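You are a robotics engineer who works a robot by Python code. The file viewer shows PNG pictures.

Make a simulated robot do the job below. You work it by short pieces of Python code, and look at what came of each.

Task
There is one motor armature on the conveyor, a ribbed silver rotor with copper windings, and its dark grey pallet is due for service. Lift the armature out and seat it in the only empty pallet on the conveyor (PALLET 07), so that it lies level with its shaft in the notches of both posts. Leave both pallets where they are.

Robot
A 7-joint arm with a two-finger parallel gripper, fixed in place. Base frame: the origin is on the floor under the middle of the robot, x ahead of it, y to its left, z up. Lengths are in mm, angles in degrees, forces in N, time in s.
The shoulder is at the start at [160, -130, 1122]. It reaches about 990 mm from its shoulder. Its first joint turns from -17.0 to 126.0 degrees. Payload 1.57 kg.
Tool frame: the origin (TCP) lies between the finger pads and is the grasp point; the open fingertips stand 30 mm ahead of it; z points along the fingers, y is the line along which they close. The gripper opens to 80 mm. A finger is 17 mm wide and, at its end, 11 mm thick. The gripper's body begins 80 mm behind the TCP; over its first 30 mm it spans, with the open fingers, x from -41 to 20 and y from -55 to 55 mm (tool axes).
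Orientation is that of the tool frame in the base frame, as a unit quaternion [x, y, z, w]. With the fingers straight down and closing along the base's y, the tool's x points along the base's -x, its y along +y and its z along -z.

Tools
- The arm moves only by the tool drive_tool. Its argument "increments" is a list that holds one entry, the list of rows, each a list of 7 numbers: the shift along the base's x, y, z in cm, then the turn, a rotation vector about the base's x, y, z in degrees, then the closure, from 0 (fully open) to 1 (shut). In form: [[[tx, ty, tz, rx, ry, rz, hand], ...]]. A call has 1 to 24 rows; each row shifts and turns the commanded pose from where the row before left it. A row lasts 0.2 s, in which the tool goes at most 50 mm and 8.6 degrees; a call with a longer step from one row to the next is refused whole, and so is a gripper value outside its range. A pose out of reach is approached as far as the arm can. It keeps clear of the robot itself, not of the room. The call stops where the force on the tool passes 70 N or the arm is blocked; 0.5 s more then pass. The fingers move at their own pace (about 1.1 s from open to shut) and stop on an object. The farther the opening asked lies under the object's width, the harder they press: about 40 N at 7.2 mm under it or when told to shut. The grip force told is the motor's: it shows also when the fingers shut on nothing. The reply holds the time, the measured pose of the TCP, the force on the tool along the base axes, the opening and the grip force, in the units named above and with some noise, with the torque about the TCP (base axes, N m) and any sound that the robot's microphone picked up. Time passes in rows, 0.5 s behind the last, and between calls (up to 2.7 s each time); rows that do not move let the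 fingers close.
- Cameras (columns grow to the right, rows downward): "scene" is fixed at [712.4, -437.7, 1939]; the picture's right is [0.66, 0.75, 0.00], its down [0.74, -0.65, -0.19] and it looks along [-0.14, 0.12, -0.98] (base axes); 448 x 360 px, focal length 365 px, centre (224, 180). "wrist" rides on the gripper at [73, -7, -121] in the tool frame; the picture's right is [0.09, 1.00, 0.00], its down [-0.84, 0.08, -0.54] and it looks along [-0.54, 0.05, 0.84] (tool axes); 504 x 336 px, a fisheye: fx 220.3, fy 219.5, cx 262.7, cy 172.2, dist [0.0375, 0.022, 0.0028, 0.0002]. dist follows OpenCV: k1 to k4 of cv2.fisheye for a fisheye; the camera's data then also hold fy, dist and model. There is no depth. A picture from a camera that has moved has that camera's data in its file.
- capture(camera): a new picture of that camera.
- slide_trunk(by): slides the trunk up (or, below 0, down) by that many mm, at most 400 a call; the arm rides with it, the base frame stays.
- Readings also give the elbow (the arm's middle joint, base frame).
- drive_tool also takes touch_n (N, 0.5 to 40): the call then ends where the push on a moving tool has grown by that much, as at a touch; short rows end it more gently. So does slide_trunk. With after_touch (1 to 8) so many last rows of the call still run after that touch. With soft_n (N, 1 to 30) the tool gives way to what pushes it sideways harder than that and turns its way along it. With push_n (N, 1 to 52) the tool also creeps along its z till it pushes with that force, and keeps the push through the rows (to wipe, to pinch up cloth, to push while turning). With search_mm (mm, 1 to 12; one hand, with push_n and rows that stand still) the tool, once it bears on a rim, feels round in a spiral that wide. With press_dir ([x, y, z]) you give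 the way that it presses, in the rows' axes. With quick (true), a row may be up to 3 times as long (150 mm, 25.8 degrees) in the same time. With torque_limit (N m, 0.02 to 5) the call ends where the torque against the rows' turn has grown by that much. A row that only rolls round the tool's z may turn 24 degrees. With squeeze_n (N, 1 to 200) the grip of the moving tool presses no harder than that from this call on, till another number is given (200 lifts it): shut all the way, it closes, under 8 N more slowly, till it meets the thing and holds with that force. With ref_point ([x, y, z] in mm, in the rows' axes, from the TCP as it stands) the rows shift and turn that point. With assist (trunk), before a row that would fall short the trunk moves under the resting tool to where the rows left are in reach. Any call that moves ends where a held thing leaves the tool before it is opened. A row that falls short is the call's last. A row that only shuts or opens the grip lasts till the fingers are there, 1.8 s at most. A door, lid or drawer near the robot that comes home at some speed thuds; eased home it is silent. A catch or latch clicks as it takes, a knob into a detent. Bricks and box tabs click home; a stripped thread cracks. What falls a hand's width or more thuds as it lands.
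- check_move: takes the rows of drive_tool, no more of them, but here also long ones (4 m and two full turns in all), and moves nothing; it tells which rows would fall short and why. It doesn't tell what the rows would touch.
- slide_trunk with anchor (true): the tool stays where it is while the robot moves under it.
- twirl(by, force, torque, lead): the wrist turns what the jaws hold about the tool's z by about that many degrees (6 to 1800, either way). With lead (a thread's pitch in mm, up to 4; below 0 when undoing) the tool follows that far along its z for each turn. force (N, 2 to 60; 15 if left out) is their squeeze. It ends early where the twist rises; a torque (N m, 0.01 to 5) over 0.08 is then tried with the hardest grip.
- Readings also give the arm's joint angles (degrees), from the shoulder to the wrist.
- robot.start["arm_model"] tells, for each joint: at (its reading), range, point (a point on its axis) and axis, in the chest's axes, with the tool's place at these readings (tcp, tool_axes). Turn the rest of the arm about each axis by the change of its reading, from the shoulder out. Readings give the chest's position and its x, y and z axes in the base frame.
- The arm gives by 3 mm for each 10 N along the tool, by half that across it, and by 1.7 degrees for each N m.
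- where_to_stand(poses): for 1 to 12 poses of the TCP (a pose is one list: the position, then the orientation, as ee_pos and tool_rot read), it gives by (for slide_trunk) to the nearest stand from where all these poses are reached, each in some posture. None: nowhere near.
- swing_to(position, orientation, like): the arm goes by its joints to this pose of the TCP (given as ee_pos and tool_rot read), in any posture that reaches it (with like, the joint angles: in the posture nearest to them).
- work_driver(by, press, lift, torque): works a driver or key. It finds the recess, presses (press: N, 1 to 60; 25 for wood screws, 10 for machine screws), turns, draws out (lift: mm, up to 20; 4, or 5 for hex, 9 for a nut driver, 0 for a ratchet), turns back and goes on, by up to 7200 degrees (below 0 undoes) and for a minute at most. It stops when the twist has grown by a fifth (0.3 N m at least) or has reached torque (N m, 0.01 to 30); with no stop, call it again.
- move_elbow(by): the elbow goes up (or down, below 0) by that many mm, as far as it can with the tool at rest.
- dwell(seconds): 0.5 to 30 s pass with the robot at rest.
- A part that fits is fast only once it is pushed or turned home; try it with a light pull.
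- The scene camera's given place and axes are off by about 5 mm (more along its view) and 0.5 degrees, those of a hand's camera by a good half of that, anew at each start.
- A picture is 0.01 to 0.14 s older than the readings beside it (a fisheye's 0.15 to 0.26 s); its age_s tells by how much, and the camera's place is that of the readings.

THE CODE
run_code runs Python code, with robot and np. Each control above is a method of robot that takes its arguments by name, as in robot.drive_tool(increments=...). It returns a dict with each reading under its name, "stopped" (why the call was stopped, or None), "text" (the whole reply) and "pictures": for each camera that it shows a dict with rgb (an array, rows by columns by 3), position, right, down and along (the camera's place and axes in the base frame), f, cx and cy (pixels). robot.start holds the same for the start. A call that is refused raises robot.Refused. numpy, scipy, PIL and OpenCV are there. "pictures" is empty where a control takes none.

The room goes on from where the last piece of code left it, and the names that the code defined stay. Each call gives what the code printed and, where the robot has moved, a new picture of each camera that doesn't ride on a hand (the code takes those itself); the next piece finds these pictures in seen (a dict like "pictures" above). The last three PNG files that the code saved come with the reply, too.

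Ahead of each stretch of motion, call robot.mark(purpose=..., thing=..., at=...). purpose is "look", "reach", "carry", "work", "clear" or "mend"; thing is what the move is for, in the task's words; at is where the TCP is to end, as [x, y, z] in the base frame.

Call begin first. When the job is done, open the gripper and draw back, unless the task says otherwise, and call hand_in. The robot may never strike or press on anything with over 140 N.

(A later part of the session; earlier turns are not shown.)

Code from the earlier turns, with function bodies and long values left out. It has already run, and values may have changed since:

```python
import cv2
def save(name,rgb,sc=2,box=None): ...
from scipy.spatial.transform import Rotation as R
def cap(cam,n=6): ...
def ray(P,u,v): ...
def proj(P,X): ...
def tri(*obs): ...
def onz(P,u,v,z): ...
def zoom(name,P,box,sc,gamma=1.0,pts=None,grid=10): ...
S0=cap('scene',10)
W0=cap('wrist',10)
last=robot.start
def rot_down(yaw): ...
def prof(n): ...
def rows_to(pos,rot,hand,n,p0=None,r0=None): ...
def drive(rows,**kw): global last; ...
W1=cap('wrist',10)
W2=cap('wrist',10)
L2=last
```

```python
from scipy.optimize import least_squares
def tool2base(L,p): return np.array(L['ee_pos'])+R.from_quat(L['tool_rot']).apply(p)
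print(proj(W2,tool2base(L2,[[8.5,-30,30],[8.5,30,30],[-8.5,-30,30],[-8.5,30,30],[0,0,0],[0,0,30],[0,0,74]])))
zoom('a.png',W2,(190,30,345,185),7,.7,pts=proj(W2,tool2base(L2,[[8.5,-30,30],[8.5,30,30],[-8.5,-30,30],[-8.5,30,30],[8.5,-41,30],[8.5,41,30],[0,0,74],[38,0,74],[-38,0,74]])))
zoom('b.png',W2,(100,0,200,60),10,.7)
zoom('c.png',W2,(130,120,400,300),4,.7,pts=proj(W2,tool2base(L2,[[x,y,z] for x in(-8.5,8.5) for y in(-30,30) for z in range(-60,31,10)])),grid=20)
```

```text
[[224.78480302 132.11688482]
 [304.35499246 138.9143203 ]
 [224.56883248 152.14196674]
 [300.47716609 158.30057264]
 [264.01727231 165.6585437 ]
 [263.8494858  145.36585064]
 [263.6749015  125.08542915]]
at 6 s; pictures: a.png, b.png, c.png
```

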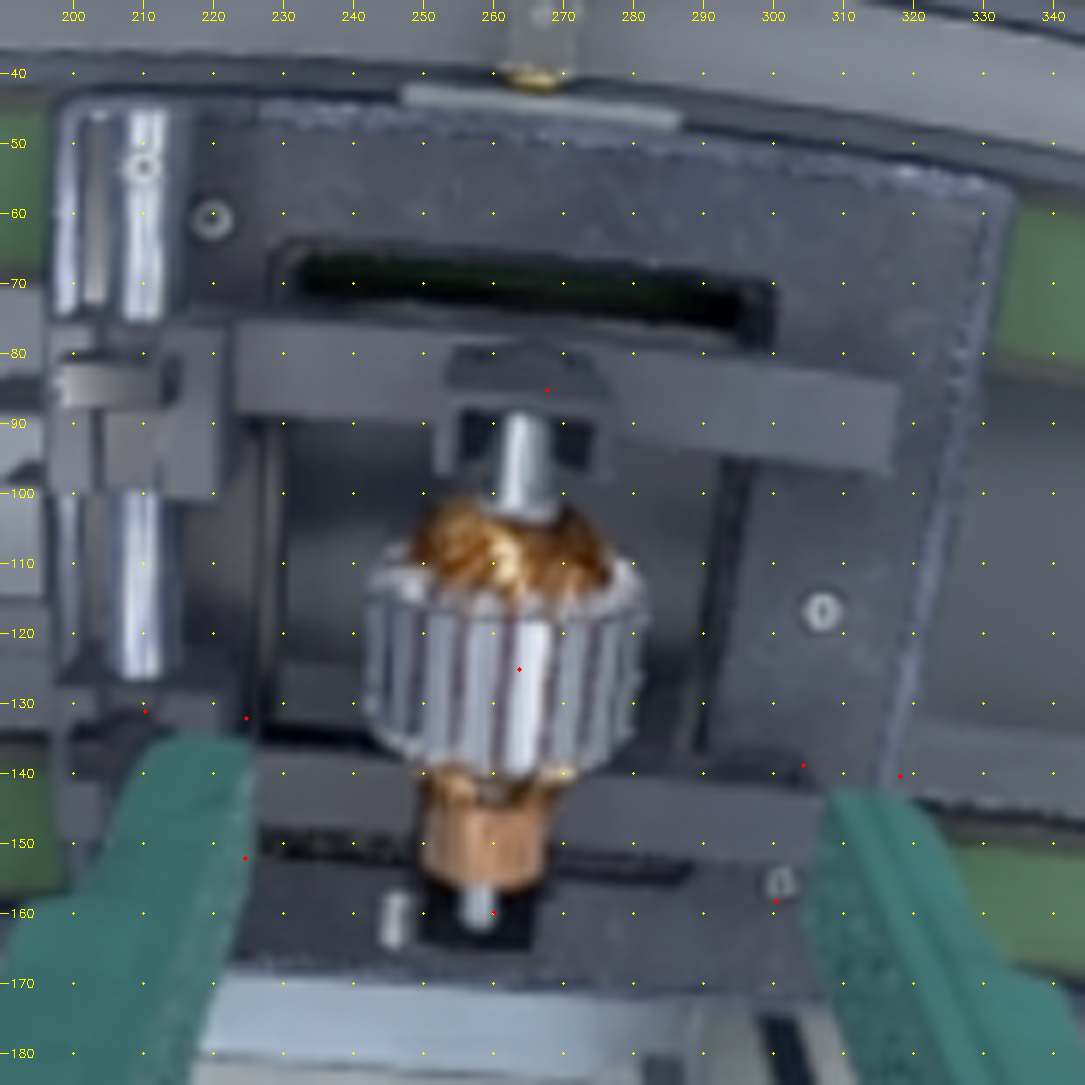

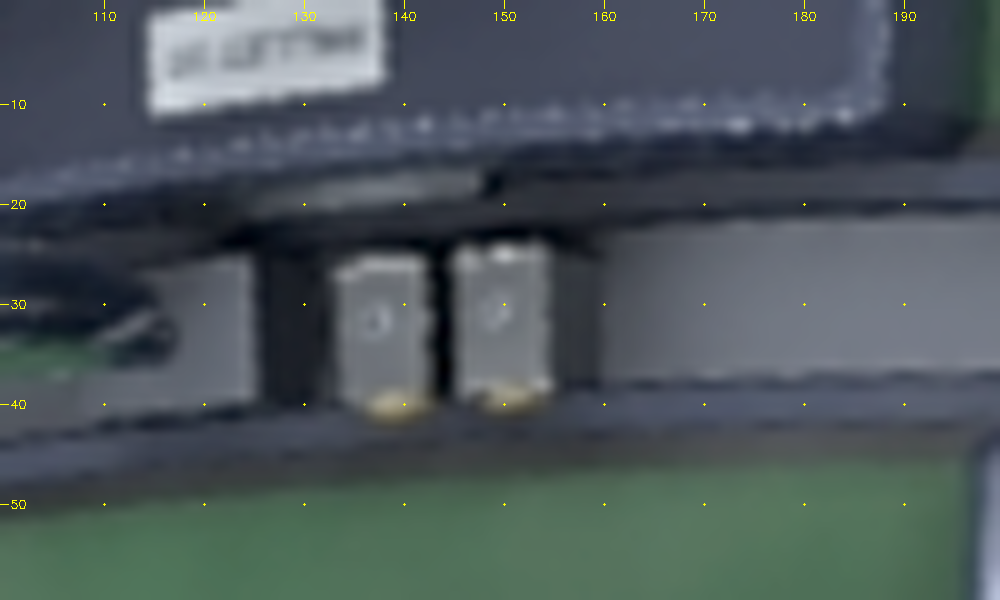

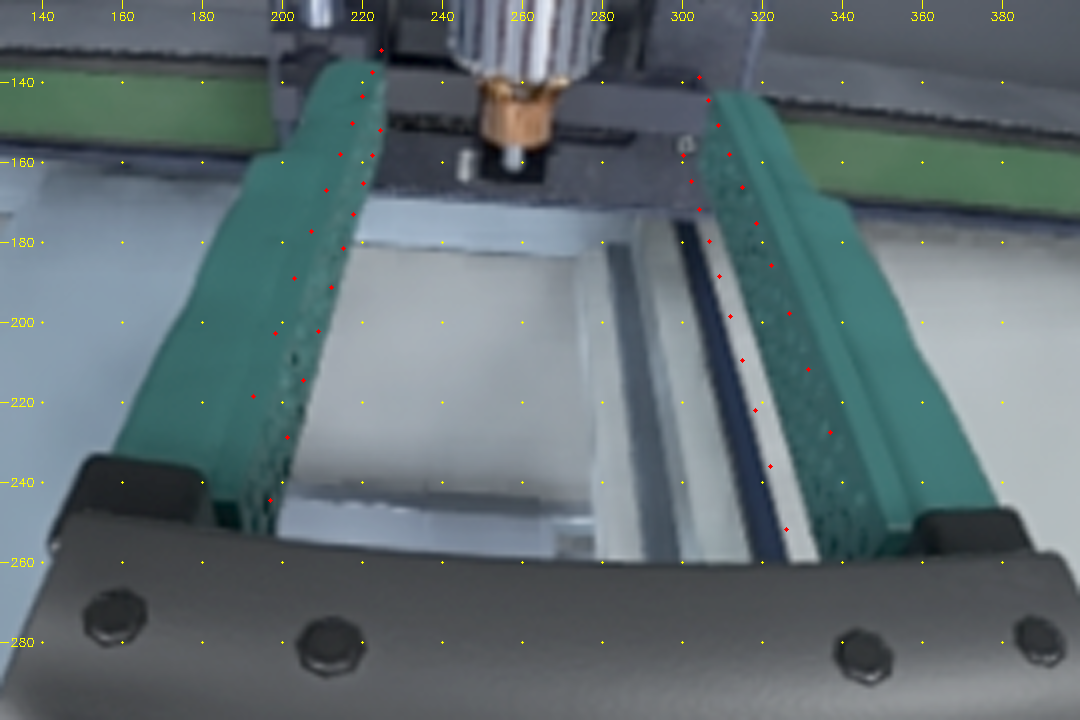

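```python
Rt=R.from_quat(L2['tool_rot']).as_matrix()
CT=Rt.T@np.stack([W2['right'],W2['down'],W2['along']],1); cT=Rt.T@(W2['position']-np.array(L2['ee_pos']))
print(CT.round(4),cT)
WT=dict(W2);WT.update(position=cT,right=CT[:,0],down=CT[:,1],along=CT[:,2])
def adj(P,e):
    M=np.stack([P['right'],P['down'],P['along']],1);Q=dict(P)
    Q['position']=P['position']+M@e[:3];M2=M@R.from_rotvec(e[3:],degrees=True).as_matrix()
    Q['right'],Q['down'],Q['along']=M2.T;return Q
views={'S0':S0,'W0':W0,'W1':W1,'W2':W2}
obs={'Fn':{'S0':(184.2,273.3),'W0':(75,142),'W1':(208,128.8),'W2':(219.9,60.8)},
'Fm':{'S0':(222,298.5),'W1':(271,165.3),'W2':(307,116.8)},
'Ff':{'S0':(221.3,319.8),'W0':(89,185.6),'W1':(268,191),'W2':(301,155.7)},
'Em':{'S0':(168,221.3),'W0':(77,96),'W1':(171,38.8)},
'Ef':{'S0':(166.9,241.6),'W0':(70.7,111),'W1':(172.6,75.8)},
'En':{'S0':(132.4,198.5),'W1':(106.3,5.3)},
'El':{'S0':(145.3,245.2),'W0':(56,101.5),'W1':(139,85.1),'W2':(126.2,4.5)},
'b1':{'S0':(147.8,258.3),'W1':(148.7,104.2),'W2':(137.7,33)},
'b2':{'S0':(153.6,258.5),'W1':(157.3,104.2),'W2':(149.8,31.8)},
'sfar':{'S0':(198.2,314.7),'W1':(233.8,199),'W2':(257.8,160.7)},
'snear':{'S0':(200.5,283.3),'W1':(235.8,159),'W2':(264.7,88.5)},
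'pnL':{'W1':(227,157.5),'W2':(252,85.3)},
'pnR':{'W1':(244,158.3),'W2':(277.3,87)},
'core':{'S0':(199.6,297.3),'W1':(234.6,177.5),'W2':(261.3,122.6)},
}
sym=[((225.5,135.5),(308,142.5),[7,30,29]),((192.5,158.5),(342,170.5),[8,45,0]),((151,233),(384,247),[10,50,-55]),((158,273.5),(389.5,279.5),[20,35,-85]),((212,281),(345.5,283.5),[20,20,-85])]
def BA(show=True):
    names=list(obs);vn=[v for v in views if v[0]=='W']
    x0=np.r_[np.zeros(12+6*len(vn)),np.concatenate([tri(*[(views[v],*uv) for v,uv in obs[n].items()])[0] for n in names]),np.concatenate([s[2] for s in sym])]
    o=12+6*len(vn)
    def cams(x):
        C={v:adj(views[v],x[:6]) for v in views if v[0]=='S'}
        for i,v in enumerate(vn): C[v]=adj(adj(views[v],x[12+6*i:18+6*i]),x[6:12])
        return C
    def f(x):
        C=cams(x);r=[x[:3]/[4,4,7],x[3:6]/.4,x[6:9]/[2.5,2.5,4],x[9:12]/.25]
        for i in range(len(vn)): r+=[x[12+6*i:15+6*i]/.6,x[15+6*i:18+6*i]/.12]
        for i,n in enumerate(names):
            for v,uv in obs[n].items(): r.append((proj(C[v],x[o+3*i:o+3*i+3])[0]-uv)/(.4 if n[0] in 'EF' else .8))
        T=adj(WT,x[6:12])
        for i,s in enumerate(sym):
            p=x[o+3*len(names)+3*i:][:3]
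            r+=[(proj(T,p*[1,-1,1])[0]-s[0])/.8,(proj(T,p)[0]-s[1])/.8,(p-s[2])/([1.5,.7,1.5] if i==0 else 8)]
        return np.concatenate(r)
    s=least_squares(f,x0);x=s.x
    X={n:x[o+3*i:o+3*i+3] for i,n in enumerate(names)}
    if show:
        print('cost',s.cost,'scene',x[:6].round(2),'wrist',x[6:12].round(2));print(x[12:o].reshape(-1,6).round(2));print(x[o+3*len(names):].reshape(-1,3).round(1))
        for n in names: print(n,X[n].round(1),ab(X[n]).round(1))
    return X,cams(x),x[6:12]
A=np.array([1,-1,0])/2**.5;B=np.array([1,1,0])/2**.5
def ab(p): p=np.array(p);return np.array([p@A,p@B,p[2]])
def xyz(a,b,z): return a*A+b*B+[0,0,z]
X,C,ew=BA();print(ab(last['ee_pos']))
```

```text
[[ 9.180e-02 -8.364e-01 -5.403e-01]
 [ 9.958e-01  7.760e-02  4.900e-02]
 [ 9.000e-04 -5.426e-01  8.399e-01]] [  73.00425484   -7.46929303 -121.39929339]
cost 12.068690404288398 scene [-0.04  0.25  2.92  0.01 -0.06  0.  ] wrist [-2.29 -1.3   4.06  0.12  0.07  0.11]
[[ 0.11 -0.19 -0.02  0.07  0.02  0.09]
 [-0.18  0.34  0.3  -0.09  0.02 -0.07]
 [ 0.22 -0.11 -0.28  0.04 -0.01  0.06]]
[[  7.1  30.2  29.1]
 [  6.7  45.4  -6.8]
 [  7.8  46.3 -66.8]
 [ 19.3  32.7 -89. ]
 [ 19.4  17.9 -89.1]]
Fn [ 688.3 -562.5  914.1] [884.4  88.9 914.1]
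Fm [ 805.2 -527.5  914.2] [942.4 196.4 914.2]
Ff [ 843.8 -564.4  917.1] [995.7 197.5 917.1]
Em [ 551.2 -504.9  916.7] [746.7  32.7 916.7]
Ef [ 591.2 -542.1  916.6] [801.4  34.7 916.6]
En [ 435.7 -539.3  916.8] [689.4 -73.2 916.8]
El [ 560.6 -593.3  916. ] [816.  -23.2 916. ]
b1 [ 590.1 -612.   904.4] [850.  -15.5 904.4]
b2 [ 601.3 -600.4  904.2] [8.498e+02 6.000e-01 9.042e+02]
sfar [ 790.6 -593.2  968.8] [978.5 139.6 968.8]
snear [ 736.3 -538.6  974.4] [901.5 139.8 974.4]
pnL [ 726.6 -544.9  976.7] [899.1 128.4 976.7]
pnR [ 742.5 -529.1  974.3] [899.2 150.9 974.3]
core [ 760.4 -562.9  969.8] [935.7 139.6 969.8]
[ 935.64369287  143.25983387 1052.5       ]
at 6 s; pictures: none, as the robot has not moved
```

```python
np.set_printoptions(suppress=True)
g=xyz(936,139.6,976)
robot.mark(purpose='reach',thing='motor armature',at=[float(v) for v in g.round(1)])
rows=rows_to(g,None,0.25,7)
print(robot.check_move(increments=[[[float(x) for x in r] for r in rows]])['text'])
drive(rows)
W3=cap('wrist',10); L3=last
zoom('a.png',W3,(180,70,350,240),6,.7,pts=proj(adj(W3,ew),[X[k] for k in('core','sfar','snear','pnL','pnR')]))
```

```text
every row is in reach
time: 8.3
ee_pos: [758.8, -564.2, 975.7]
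tool_rot: [0.382, 0.924, 0.001, 0.002]
ft_force: [-0.4, -0.1, 0.7]
ft_torque: [-0.03, -0.03, 0.0]
opening: 60.1
finger_force: 0.0
joint angles: [42.2, 66.4, 20.1, 39.2, -18.8, 76.3, 15.7]
elbow: [453.1, -376.4, 1247.8]
joints allow a turn about the tool's z of: [170.0, -200.0]
trunk travel left (down, up): [-697.0, 93.0]
chest position: [159.8, -0.8, 1120.7]
chest axes: [[1.0, 0.0, -0.0006], [0.0, 1.0, 0.0004], [0.0006, -0.0004, 1.0]]
at 8 s; pictures: scene, a.png
```

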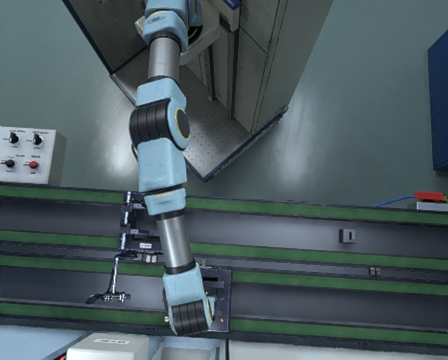

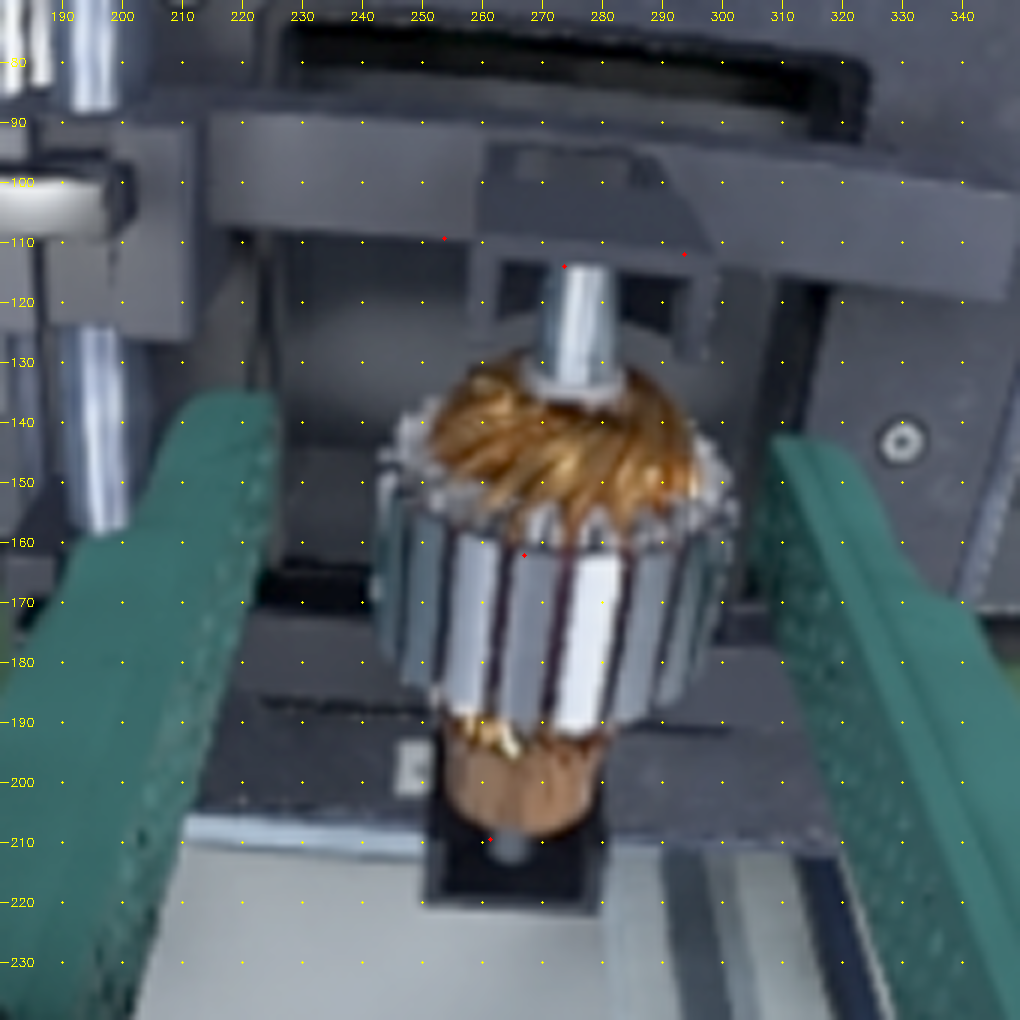

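```python
views['W3']=W3
obs['Fm']['W3']=(330,143.3);obs['sfar']['W3']=(264.6,211);obs['snear']['W3']=(277.5,113.8);obs['pnL']['W3']=(258,108.5);obs['pnR']['W3']=(299.5,111.5)
obs['core']['W3']=(271.5,163)
zoom('a.png',W3,(150,20,380,240),5,.7)
X,C,ew=BA()
def tcp_of(P):
    M=np.stack([P['right'],P['down'],P['along']],1);Rr=M@CT.T
    return P['position']-Rr@cT,Rr
for v in('W1','W2','W3'): print(v,ab(tcp_of(views[v])[0]).round(2),(R.from_matrix(tcp_of(views[v])[1])*rot_down(-45).inv()).as_rotvec(degrees=True).round(2))
T=adj(WT,ew)
for n,uv,z in[('core',(271.5,163),5),('snear',(277.5,113.8),2),('sfar',(264.6,211),5)]: print(n,onz(T,*uv,z).round(1))
```

```text
cost 17.186066569900554 scene [ 0.05  0.29  5.62  0.01 -0.05 -0.12] wrist [-2.55 -1.37  3.53  0.08  0.17  0.08]
[[ 0.06 -0.13 -0.05  0.04 -0.01  0.06]
 [ 0.09  0.39  0.26 -0.11  0.08 -0.05]
 [ 0.9  -0.19 -0.55  0.06  0.1   0.08]
 [-0.94 -0.04  0.3   0.01 -0.11 -0.02]]
[[  7.2  30.3  29. ]
 [  6.8  45.5  -6.9]
 [  7.6  46.7 -66.8]
 [ 18.8  33.2 -89. ]
 [ 18.9  18.2 -89. ]]
Fn [ 688.8 -561.1  915.6] [883.8  90.2 915.6]
Fm [ 804.7 -525.8  917.8] [940.8 197.2 917.8]
Ff [ 843.5 -562.7  919.1] [994.4 198.6 919.1]
Em [ 552.  -504.2  917.6] [746.8  33.8 917.6]
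Ef [ 592.  -541.2  917.6] [801.3  35.9 917.6]
En [ 436.9 -538.6  917.5] [689.8 -72.  917.5]
El [ 561.6 -592.3  917. ] [815.9 -21.7 917. ]
b1 [ 591.1 -610.7  905.6] [849.8 -13.9 905.6]
b2 [ 602.2 -599.2  905.5] [849.5   2.2 905.5]
sfar [ 789.9 -590.9  972.4] [976.4 140.7 972.4]
snear [ 736.4 -537.5  975.7] [900.8 140.7 975.7]
pnL [ 726.6 -543.5  978.3] [898.1 129.5 978.3]
pnR [ 742.2 -527.2  977.8] [897.6 152.  977.8]
core [ 760.2 -560.9  973.2] [934.2 140.9 973.2]
W1 [ 822.58  172.02 1120.75] [0.38 0.05 0.5 ]
W2 [ 935.63  143.26 1052.52] [ 0.12 -0.3   0.08]
W3 [936.18 139.83 976.36] [ 0.06 -0.21  0.01]
core [0.9 2.6 5. ]
snear [35.1  2.1  2. ]
sfar [-41.3   2.3   5. ]
at 8 s; pictures: a.png
```

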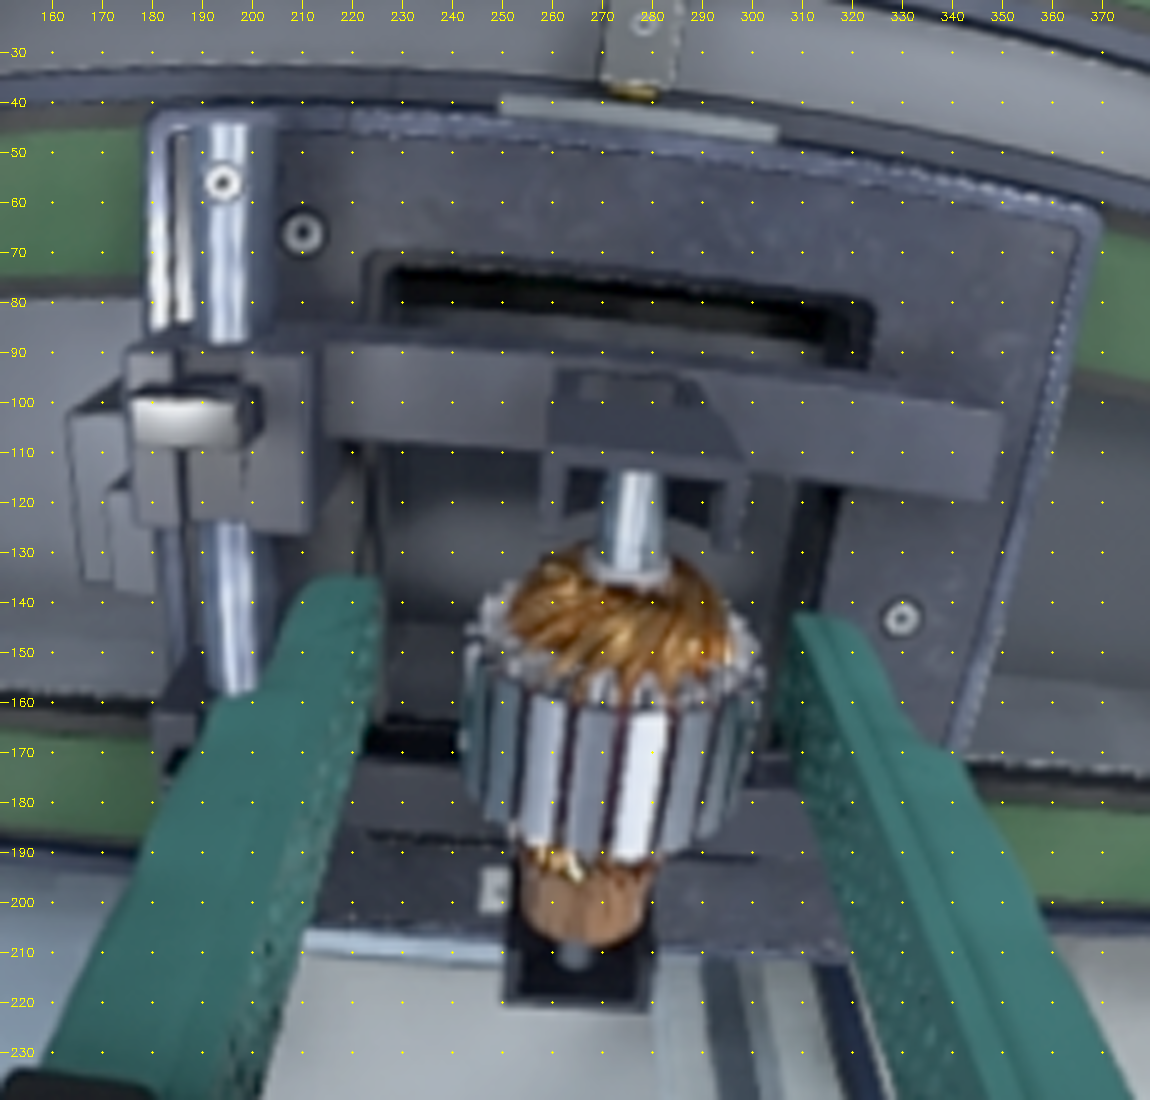

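```python
for i in range(4):
    c=robot.capture(camera='wrist');p=c['pictures']['wrist'];print(c['text'],c['taken'],p['position'],p['along'],p['age_s'],ab(tcp_of(p)[0]).round(2))
print(W3['position'])
W3b=cap('wrist',10)
g1=cv2.cvtColor(W3['rgb'],cv2.COLOR_RGB2GRAY).astype(np.float32)[40:130,180:350];g2=cv2.cvtColor(W3b['rgb'],cv2.COLOR_RGB2GRAY).astype(np.float32)[40:130,180:350]
print(cv2.phaseCorrelate(g1,g2))
am=robot.start['arm_model']
def fk(L):
    q=np.array(L['joint angles'])-am['at'];p=np.array(am['tcp'],float);Rr=np.array(am['tool_axes']).T
    for i in range(6,-1,-1):
        ax=np.array(am['axis'][i]);r=R.from_rotvec(ax/np.linalg.norm(ax)*q[i],degrees=True);p=r.apply(p-am['point'][i])+am['point'][i];Rr=r.as_matrix()@Rr
    Cx=np.array(L['chest axes']).T
    return Cx@p+L['chest position'],Cx@Rr
for L in(robot.start,L2,L3): print(ab(fk(L)[0]).round(1),ab(L['ee_pos']).round(1))
```

```text
taken  [ 703.5 -516.9 1097.6] [ 0.4199 -0.3465 -0.8389] 0.223 [936.18 139.83 976.36]
taken  [ 703.5 -516.9 1097.6] [ 0.4199 -0.3465 -0.8389] 0.223 [936.18 139.83 976.36]
taken  [ 703.5 -516.9 1097.6] [ 0.4199 -0.3465 -0.8389] 0.223 [936.18 139.83 976.36]
taken  [ 703.5 -516.9 1097.6] [ 0.4199 -0.3465 -0.8389] 0.223 [936.18 139.83 976.36]
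[ 703.5 -516.9 1097.6]
((0.0007541838700149128, 0.00018805585965253613), 1.0013899081430317)
[ 380.4  345.  1272.8] [ 381.   345.5 1272.3]
[ 934.6  141.6 1051.5] [ 935.6  143.3 1052.5]
[934.7 136.9 975.7] [935.5 137.6 975.7]
at 8 s; pictures: none, as the robot has not moved
```

```python
d=B*2.4/10
robot.mark(purpose='reach',thing='motor armature',at=[float(v) for v in (np.array(last['ee_pos'])+d*10).round(1)])
drive([[*d,0,0,0,0.32],[0,0,0,0,0,0,1.0],[0,0,0,0,0,0,1.0],[0,0,0,0,0,0,1.0]],squeeze_n=35)
W4=cap('wrist',3); L4=last
zoom('a.png',W4,(150,20,380,240),5,.7)
print(ab(tcp_of(W4)[0]),ab(L4['ee_pos']),ab(fk(L4)[0]))
```

```text
time: 9.7
ee_pos: [761.9, -562.9, 975.0]
tool_rot: [0.382, 0.924, 0.001, 0.001]
ft_force: [0.8, -1.2, 0.0]
mean force: [0.89, -0.28, 0.44]
ft_torque: [0.01, -0.01, 0.0]
opening: 36.3
finger_force: 31.2
joint angles: [41.9, 66.8, 20.1, 38.4, -18.8, 76.8, 15.7]
elbow: [455.3, -378.4, 1244.9]
joints allow a turn about the tool's z of: [170.0, -200.0]
trunk travel left (down, up): [-697.0, 93.0]
chest position: [159.8, -0.8, 1120.6]
chest axes: [[1.0, 0.0, -0.0007], [0.0, 1.0, 0.0004], [0.0007, -0.0004, 1.0]]
[935.98462239 141.29657292 977.09900226] [936.77506372 140.71424946 975.        ] [935.05232086 139.29625841 975.10679573]
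at 10 s; pictures: scene, a.png
```

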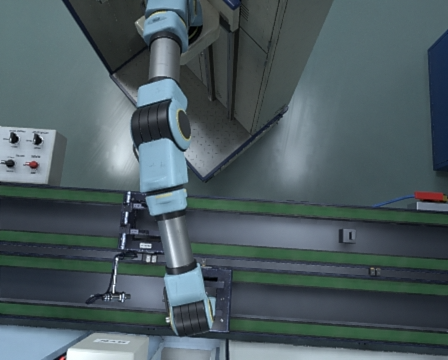

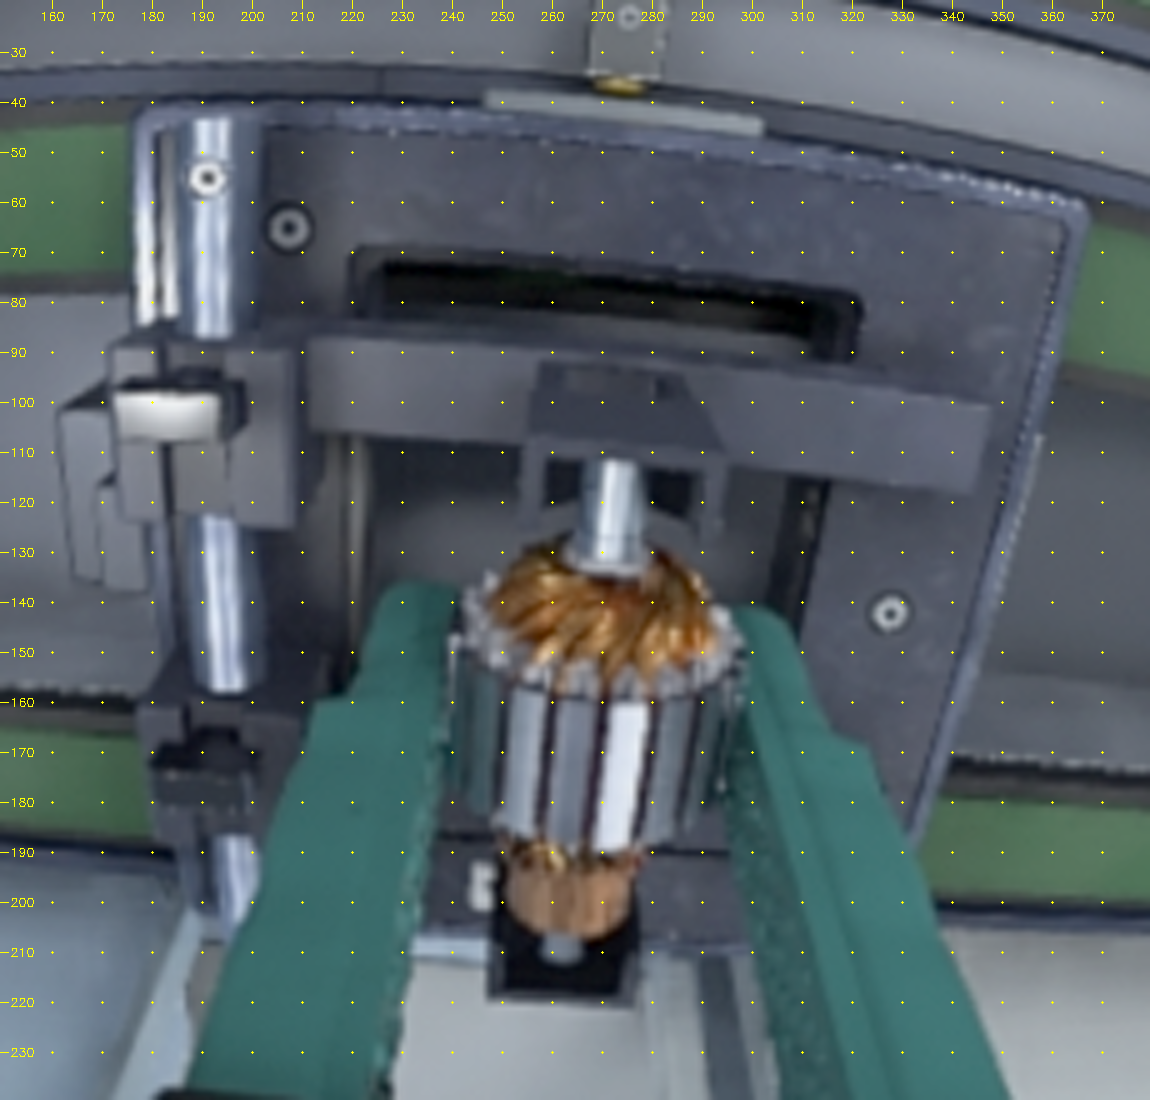

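```python
obs['Fn']['W3']=(210,66)
views['W4']=W4
obs['Fn']['W4']=(207.3,65.2);obs['Fm']['W4']=(327.6,142.2)
obs['Frod']={'W2':(210,53.3),'W3':(194,56),'W4':(191,55)}
obs['pnL']['W4']=(254.7,106.8);obs['pnR']['W4']=(295.5,109.5)
obs['pfL']={'W1':(227,203.5),'W2':(248,166),'W3':(250,221),'W4':(247,219.5)};obs['pfR']={'W1':(240,204),'W2':(267,167),'W3':(279.5,222.3),'W4':(276.5,220.8)}
X,C,ew=BA()
for n,v,uv in[('E nL','W1',(103,7.5)),('E nR','W1',(117.7,5.3)),('E fL','W1',(107.5,73.5)),('E fR','W1',(121.5,72.3))]:
    print(n,ab(onz(C[v],*uv,978)).round(1))
for n,v,uv in[('E n','S0',(144.3,204.8)),('E f','S0',(141.5,231.5))]: print(n,ab(onz(C[v],*uv,975)).round(1))
print('pole',ab(tri((C['S0'],116.5,257),(C['W1'],48.5,156))[0]),ab(tri((C['S0'],113,297),(C['W1'],80,220))[0]),ab(tri((C['S0'],129.5,296),(C['W1'],99,220),(C['W2'],30,173))[0]), ab(onz(C['W1'],130,102,905)))
```

```text
cost 21.71779518877068 scene [-0.05  0.32  7.85  0.03 -0.07 -0.15] wrist [-2.52 -1.3   3.12  0.1   0.15  0.07]
[[ 0.02 -0.09 -0.04  0.03 -0.02  0.05]
 [ 0.07  0.43  0.14 -0.11  0.07 -0.04]
 [ 1.03 -0.4  -0.93  0.12  0.09  0.06]
 [-0.74 -0.22  0.17  0.03 -0.08 -0.01]
 [-0.31  0.31  0.6  -0.05 -0.   -0.  ]]
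[[  7.2  30.4  29. ]
 [  6.7  45.7  -6.8]
 [  7.6  46.8 -67.1]
 [ 19.   33.2 -89.3]
 [ 19.   18.2 -89.4]]
Fn [ 688.  -560.4  917.8] [882.7  90.2 917.8]
Fm [ 803.4 -525.2  920.2] [939.4 196.7 920.2]
Ff [ 842.1 -561.9  921. ] [992.8 198.2 921. ]
Em [ 551.8 -503.9  918.9] [746.4  33.9 918.9]
Ef [ 591.7 -540.8  919.1] [800.8  36.  919.1]
En [ 437.  -538.2  919. ] [689.6 -71.5 919. ]
El [ 561.4 -591.5  918.6] [815.2 -21.3 918.6]
b1 [ 590.9 -609.8  907.4] [849.  -13.4 907.4]
b2 [ 602.  -598.3  907.4] [848.7   2.6 907.4]
sfar [ 789.  -589.9  973.8] [975.  140.8 973.8]
snear [ 735.6 -536.7  977.9] [899.7 140.7 977.9]
pnL [ 726.1 -542.5  980.5] [897.  129.8 980.5]
pnR [ 741.4 -526.5  980. ] [896.5 151.9 980. ]
core [ 759.2 -560.   975.1] [932.8 140.9 975.1]
Frod [ 677.4 -557.8  943.2] [873.4  84.6 943.2]
pfL [ 782.4 -597.6  984.4] [975.8 130.7 984.4]
pfR [ 795.6 -582.2  985.6] [974.2 150.9 985.6]
E nL [703.  -33.7 978. ]
E nR [703.  -12.2 978. ]
E fL [786.3 -34.4 978. ]
E fR [785.8 -12.2 978. ]
E n [710.8 -23.7 975. ]
E f [780.5 -23.4 975. ]
pole [ 845.77042098  -46.03265146 1092.2       ] [ 932.67384439  -41.71930009 1092.8       ] [ 927.4412542    -7.49533188 1090.9       ] [846.09511703 -50.3379717  905.        ]
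at 10 s; pictures: none, as the robot has not moved
```

```python
from scipy.interpolate import BSpline
def spline_rows(ctrl,n,hand):
    ctrl=np.array(ctrl,float);k=3;m=len(ctrl);t=np.r_[[0]*k,np.linspace(0,1,m-k+1),[1]*k]
    pts=BSpline(t,ctrl,k)(np.linspace(0,1,1000));s=np.r_[0,np.cumsum(np.linalg.norm(np.diff(pts,axis=0),axis=1))]
    q=np.stack([np.interp(prof(n)*s[-1],s,pts[:,i]) for i in range(3)],1)
    return [[*(d/10),0,0,0,hand] for d in np.diff(q,axis=0)],q
a0,b0,z0=936,140.5,975.7
ctrl=[xyz(a0,b0,z0),xyz(a0,b0,z0+30),xyz(a0,b0,z0+55),xyz(a0-5,b0,z0+78),xyz(820,100,z0+85),xyz(a0-193,b0-150,z0+75),xyz(a0-193.1,b0-162.3,z0+50),xyz(a0-193.1,b0-162.3,z0+25)]
rows,q=spline_rows(ctrl,22,1.0);print(np.array([ab(p) for p in q]).round(0))
chk=robot.check_move(increments=[[[float(x) for x in r] for r in rows]])['text'];print(chk)
if 'every row is in reach' in chk:
    robot.mark(purpose='carry',thing='motor armature to the empty pallet (PALLET 07)',at=[float(v) for v in xyz(a0-193.1,b0-162.3,z0).round(1)])
    drive(rows+[[0,0,0,0,0,0,1.0]])
    W5=cap('wrist',1); L5=last
    zoom('a.png',W5,(150,20,380,240),5,.7);zoom('b.png',W5,(0,0,504,336),2,.75,grid=50)
    print(ab(tcp_of(W5)[0]),ab(L5['ee_pos']),ab(fk(L5)[0]))
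```

```text
[[ 936.  140.  976.]
 [ 936.  140.  978.]
 [ 936.  140.  984.]
 [ 936.  140.  994.]
 [ 936.  140. 1007.]
 [ 936.  140. 1023.]
 [ 932.  140. 1040.]
 [ 916.  135. 1050.]
 [ 895.  127. 1054.]
 [ 874.  118. 1056.]
 [ 853.  107. 1058.]
 [ 833.   94. 1058.]
 [ 814.   78. 1058.]
 [ 797.   61. 1056.]
 [ 782.   44. 1055.]
 [ 769.   26. 1052.]
 [ 758.   10. 1048.]
 [ 750.   -5. 1041.]
 [ 745.  -16. 1031.]
 [ 743.  -20. 1019.]
 [ 743.  -22. 1009.]
 [ 743.  -22. 1003.]
 [ 743.  -22. 1001.]]
every row is in reach
time: 14.6
ee_pos: [510.2, -542.5, 1000.9]
tool_rot: [0.382, 0.924, 0.001, 0.001]
ft_force: [0.5, -0.2, -1.9]
ft_torque: [0.03, 0.02, 0.0]
opening: 36.3
finger_force: 31.4
joint angles: [66.3, 34.6, 22.7, 99.8, -16.7, 49.0, 8.9]
elbow: [278.6, -362.8, 1434.4]
joints allow a turn about the tool's z of: [220.0, -220.0]
trunk travel left (down, up): [-697.0, 93.0]
chest position: [159.6, -0.8, 1120.8]
chest axes: [[1.0, 0.0, -0.0005], [0.0, 1.0, 0.0004], [0.0005, -0.0004, 1.0]]
[ 743.69407982  -22.7734465  1001.62119366] [ 744.37130856  -22.83954903 1000.9       ] [ 743.46201338  -24.76740221 1000.64892249]
at 15 s; pictures: scene, a.png, b.png
```

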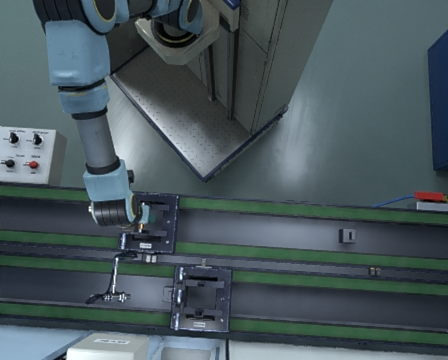

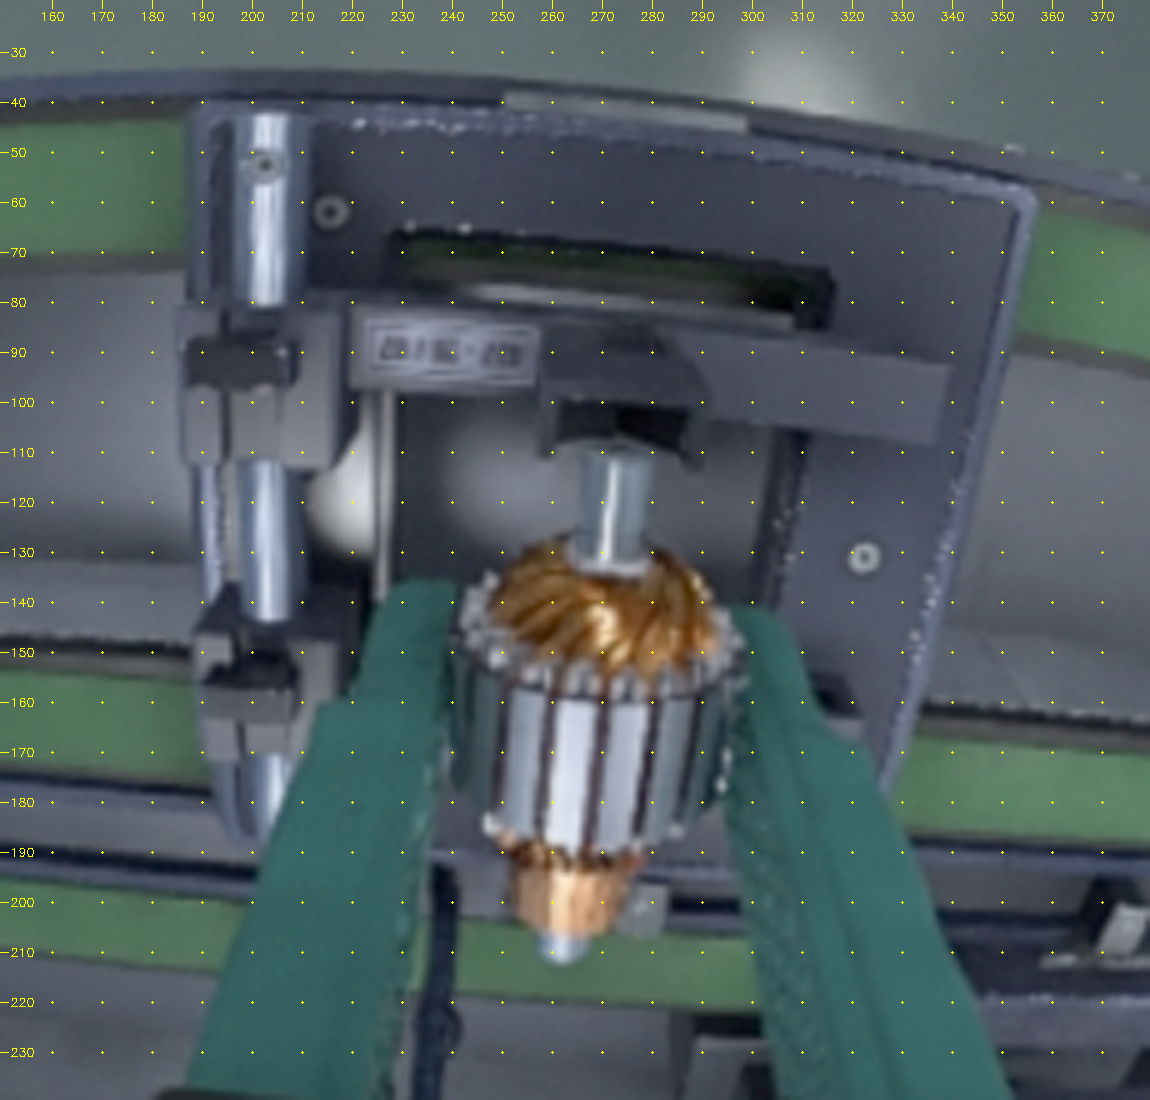

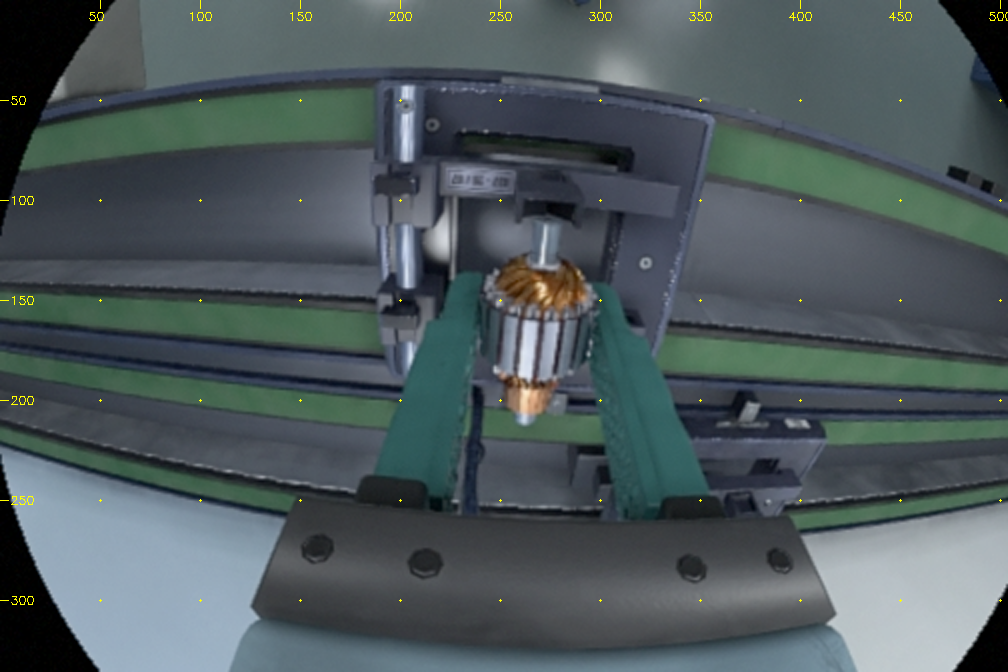

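```python
T=adj(WT,ew)
def blob(P,u,v,r=5):
    g=cv2.cvtColor(P['rgb'],cv2.COLOR_RGB2GRAY).astype(np.float32)
    def cost(c):
        p=cv2.getRectSubPix(g,(2*r+1,2*r+1),(float(c[0]),float(c[1])));return np.sum((p-p[::-1,::-1])**2)
    cs=[(u+i,v+j) for i in np.arange(-1.5,1.51,.1) for j in np.arange(-1.5,1.51,.1)]
    return np.array(min(cs,key=cost)).round(2)
ft={'n':(blob(W4,207.3,65.2),blob(W5,215.7,62),919),'m':(blob(W4,327.6,142.2),blob(W5,322.4,131),919),'rod':((191,55),(202.6,52.4),943.5),
 'wallL':((258.5,110.3),(260.7,99.3),980),'wallR':((290.5,112.8),(287.5,101.3),980),'tipL':((255,125.5),(258.7,111.3),980),'tipR':((291,128.3),(288.7,113.5),980)}
for n,(p4,p5,z) in ft.items():
    a=onz(T,*p4,975.7-z);b=onz(T,*p5,1001.1-z);print(n,p4,p5,a.round(1),b.round(1),(b-a).round(2))
print('shaft end',onz(T,272.8,108.3,4.5))
zoom('a.png',W4,(240,80,310,140),14,.55,grid=5);zoom('b.png',W5,(240,80,310,140),14,.55,grid=5)
zoom('c.png',seen['scene'],(100,180,250,340),7,.7)
```

```text
n [207.4  65.3] [215.8  61.8] [ 54.1 -50.6  56.7] [ 54.9 -49.1  82.1] [ 0.74  1.57 25.4 ]
m [327.6 142.3] [322.4 131.1] [-2.8 55.6 56.7] [-2.1 56.9 82.1] [ 0.62  1.31 25.4 ]
rod (191, 55) (202.6, 52.4) [ 63.5 -56.3  32.2] [ 64.1 -54.9  57.6] [ 0.63  1.43 25.4 ]
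wallL (258.5, 110.3) (260.7, 99.3) [38.1 -8.8 -4.3] [38.  -7.8 21.1] [-0.1   1.02 25.4 ]
wallR (290.5, 112.8) (287.5, 101.3) [38.4  8.4 -4.3] [38.4  9.4 21.1] [ 0.    1.06 25.4 ]
tipL (255, 125.5) (258.7, 111.3) [ 29.3 -10.   -4.3] [29.8 -8.3 21.1] [ 0.58  1.62 25.4 ]
tipR (291, 128.3) (288.7, 113.5) [29.5 10.  -4.3] [30.3 11.3 21.1] [ 0.74  1.39 25.4 ]
shaft end [37.44049198 -0.68371942  4.5       ]
at 15 s; pictures: a.png, b.png, c.png
```

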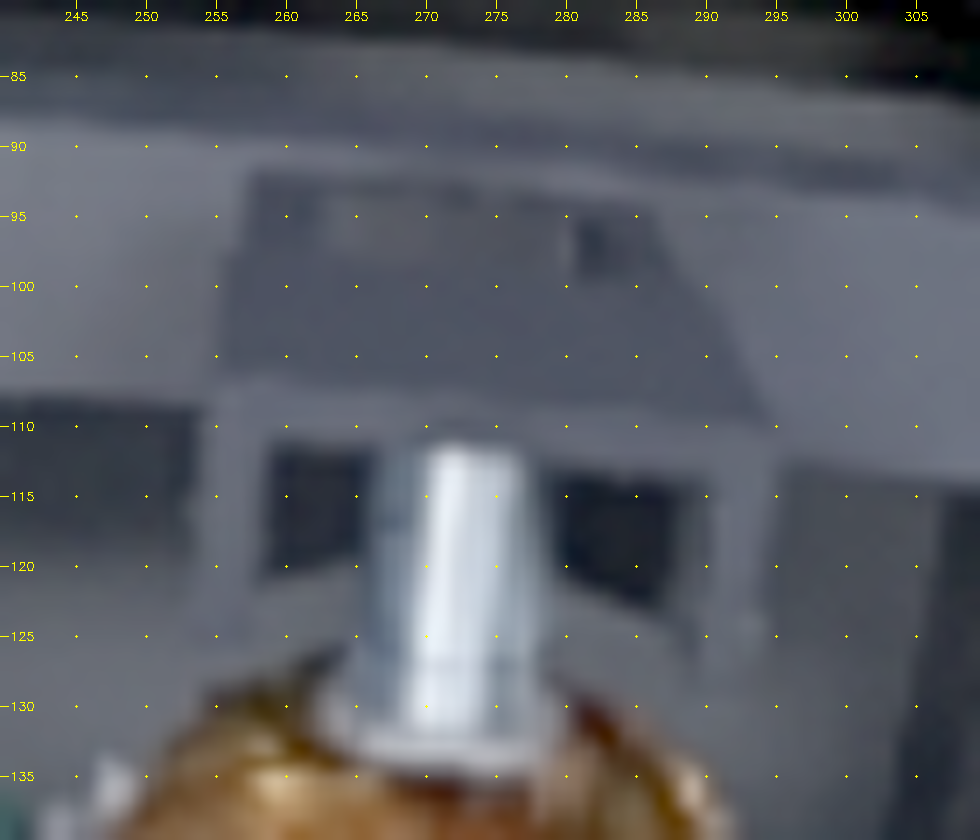

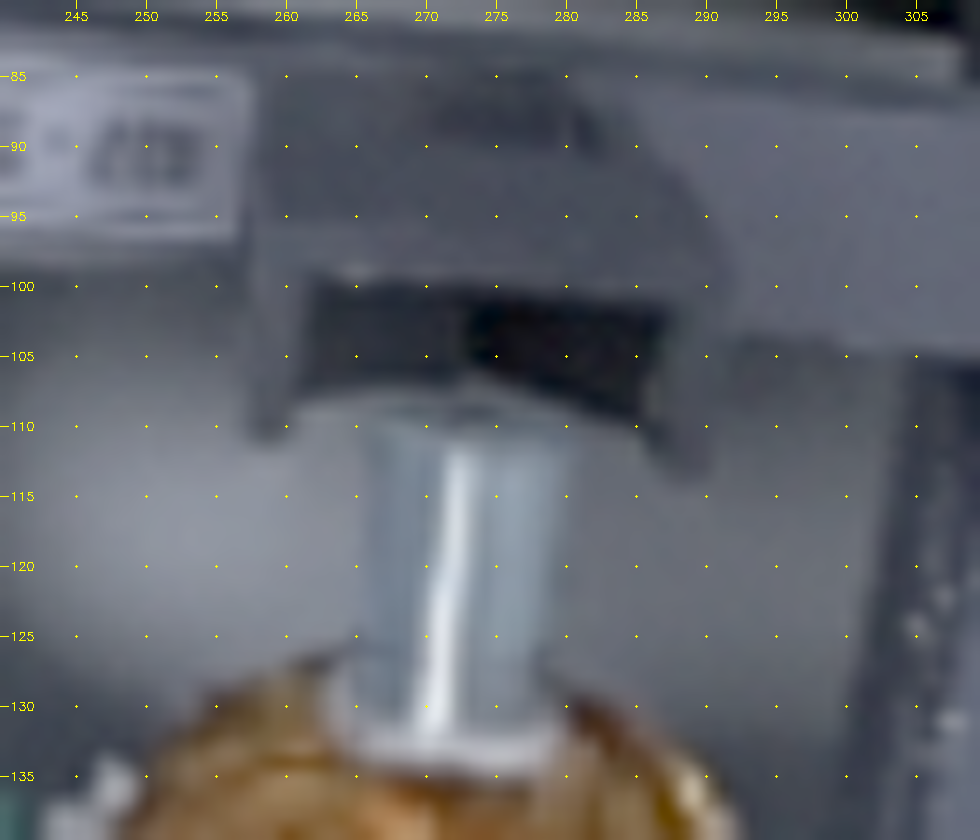

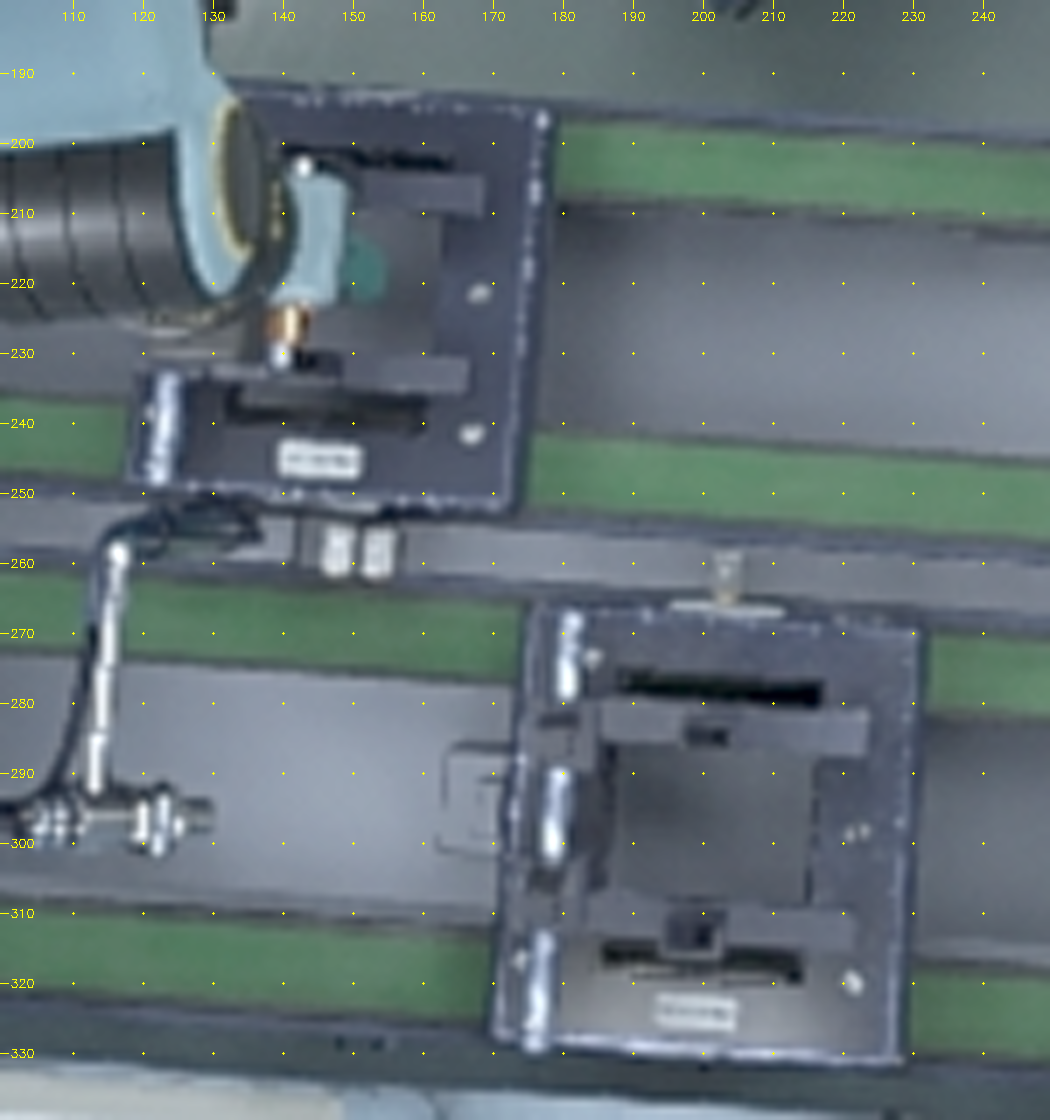

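```python
def rel_rows(d,n,hand): return [[*(np.array(d)/10*k),0,0,0,hand] for k in np.diff(prof(n))]
drive(rel_rows(xyz(-0.5,1.4,-13),4,1.0),touch_n=4)
W6=cap('wrist',1); L6=last
def resid(Wn,zt):
    out=[]
    for n,r in(('n',5),('m',5),('rod',3)):
        p4,_,z=ft[n];p4=blob(W4,*p4,r=r);a=onz(T,*p4,975.7-z);pr=proj(T,a+[0,0,zt-975.7])[0];p=blob(Wn,*pr,r=r);out.append((a,p));print(n,pr.round(1),p,(onz(T,*p,zt-z)-a).round(2))
    s=least_squares(lambda x:np.concatenate([proj(T,R.from_euler('z',x[3],degrees=True).apply(a)+x[:3])[0]-p for a,p in out]),np.zeros(4));print('tool-frame offset',s.x.round(2),s.cost);return s.x
print(ab(tcp_of(W6)[0]),ab(L6['ee_pos']),ab(fk(L6)[0]))
resid(W6,L6['ee_pos'][2])
zoom('a.png',W6,(150,20,380,240),5,.7);zoom('b.png',W6,(240,80,310,140),14,.55,grid=5)
```

```text
time: 15.9
ee_pos: [510.2, -539.8, 988.0]
tool_rot: [0.382, 0.924, 0.001, 0.001]
ft_force: [0.1, -0.5, -1.7]
ft_torque: [0.0, 0.01, -0.02]
opening: 36.3
finger_force: 31.4
joint angles: [65.7, 35.5, 22.2, 100.7, -17.2, 47.1, 9.6]
elbow: [279.8, -366.1, 1428.8]
joints allow a turn about the tool's z of: [220.0, -220.0]
trunk travel left (down, up): [-697.0, 93.0]
chest position: [159.6, -0.8, 1120.8]
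chest axes: [[1.0, 0.0, -0.0005], [0.0, 1.0, 0.0004], [0.0005, -0.0004, 1.0]]
[741.25840153 -20.19562922 987.95360254] [742.46212025 -20.93036072 988.        ] [742.31077926 -21.8383511  987.36028931]
n [210.8  63.9] [210.61  63.87] [ 0.01 -0.17 12.3 ]
m [324.3 136.8] [323.77 136.68] [ 0.05 -0.5  12.3 ]
rod [196.3  54.2] [196.46  54.3 ] [-0.05  0.14 12.3 ]
tool-frame offset [-0.18 -0.27 13.06  0.09] 0.025597311407836703
at 16 s; pictures: scene, a.png, b.png
```

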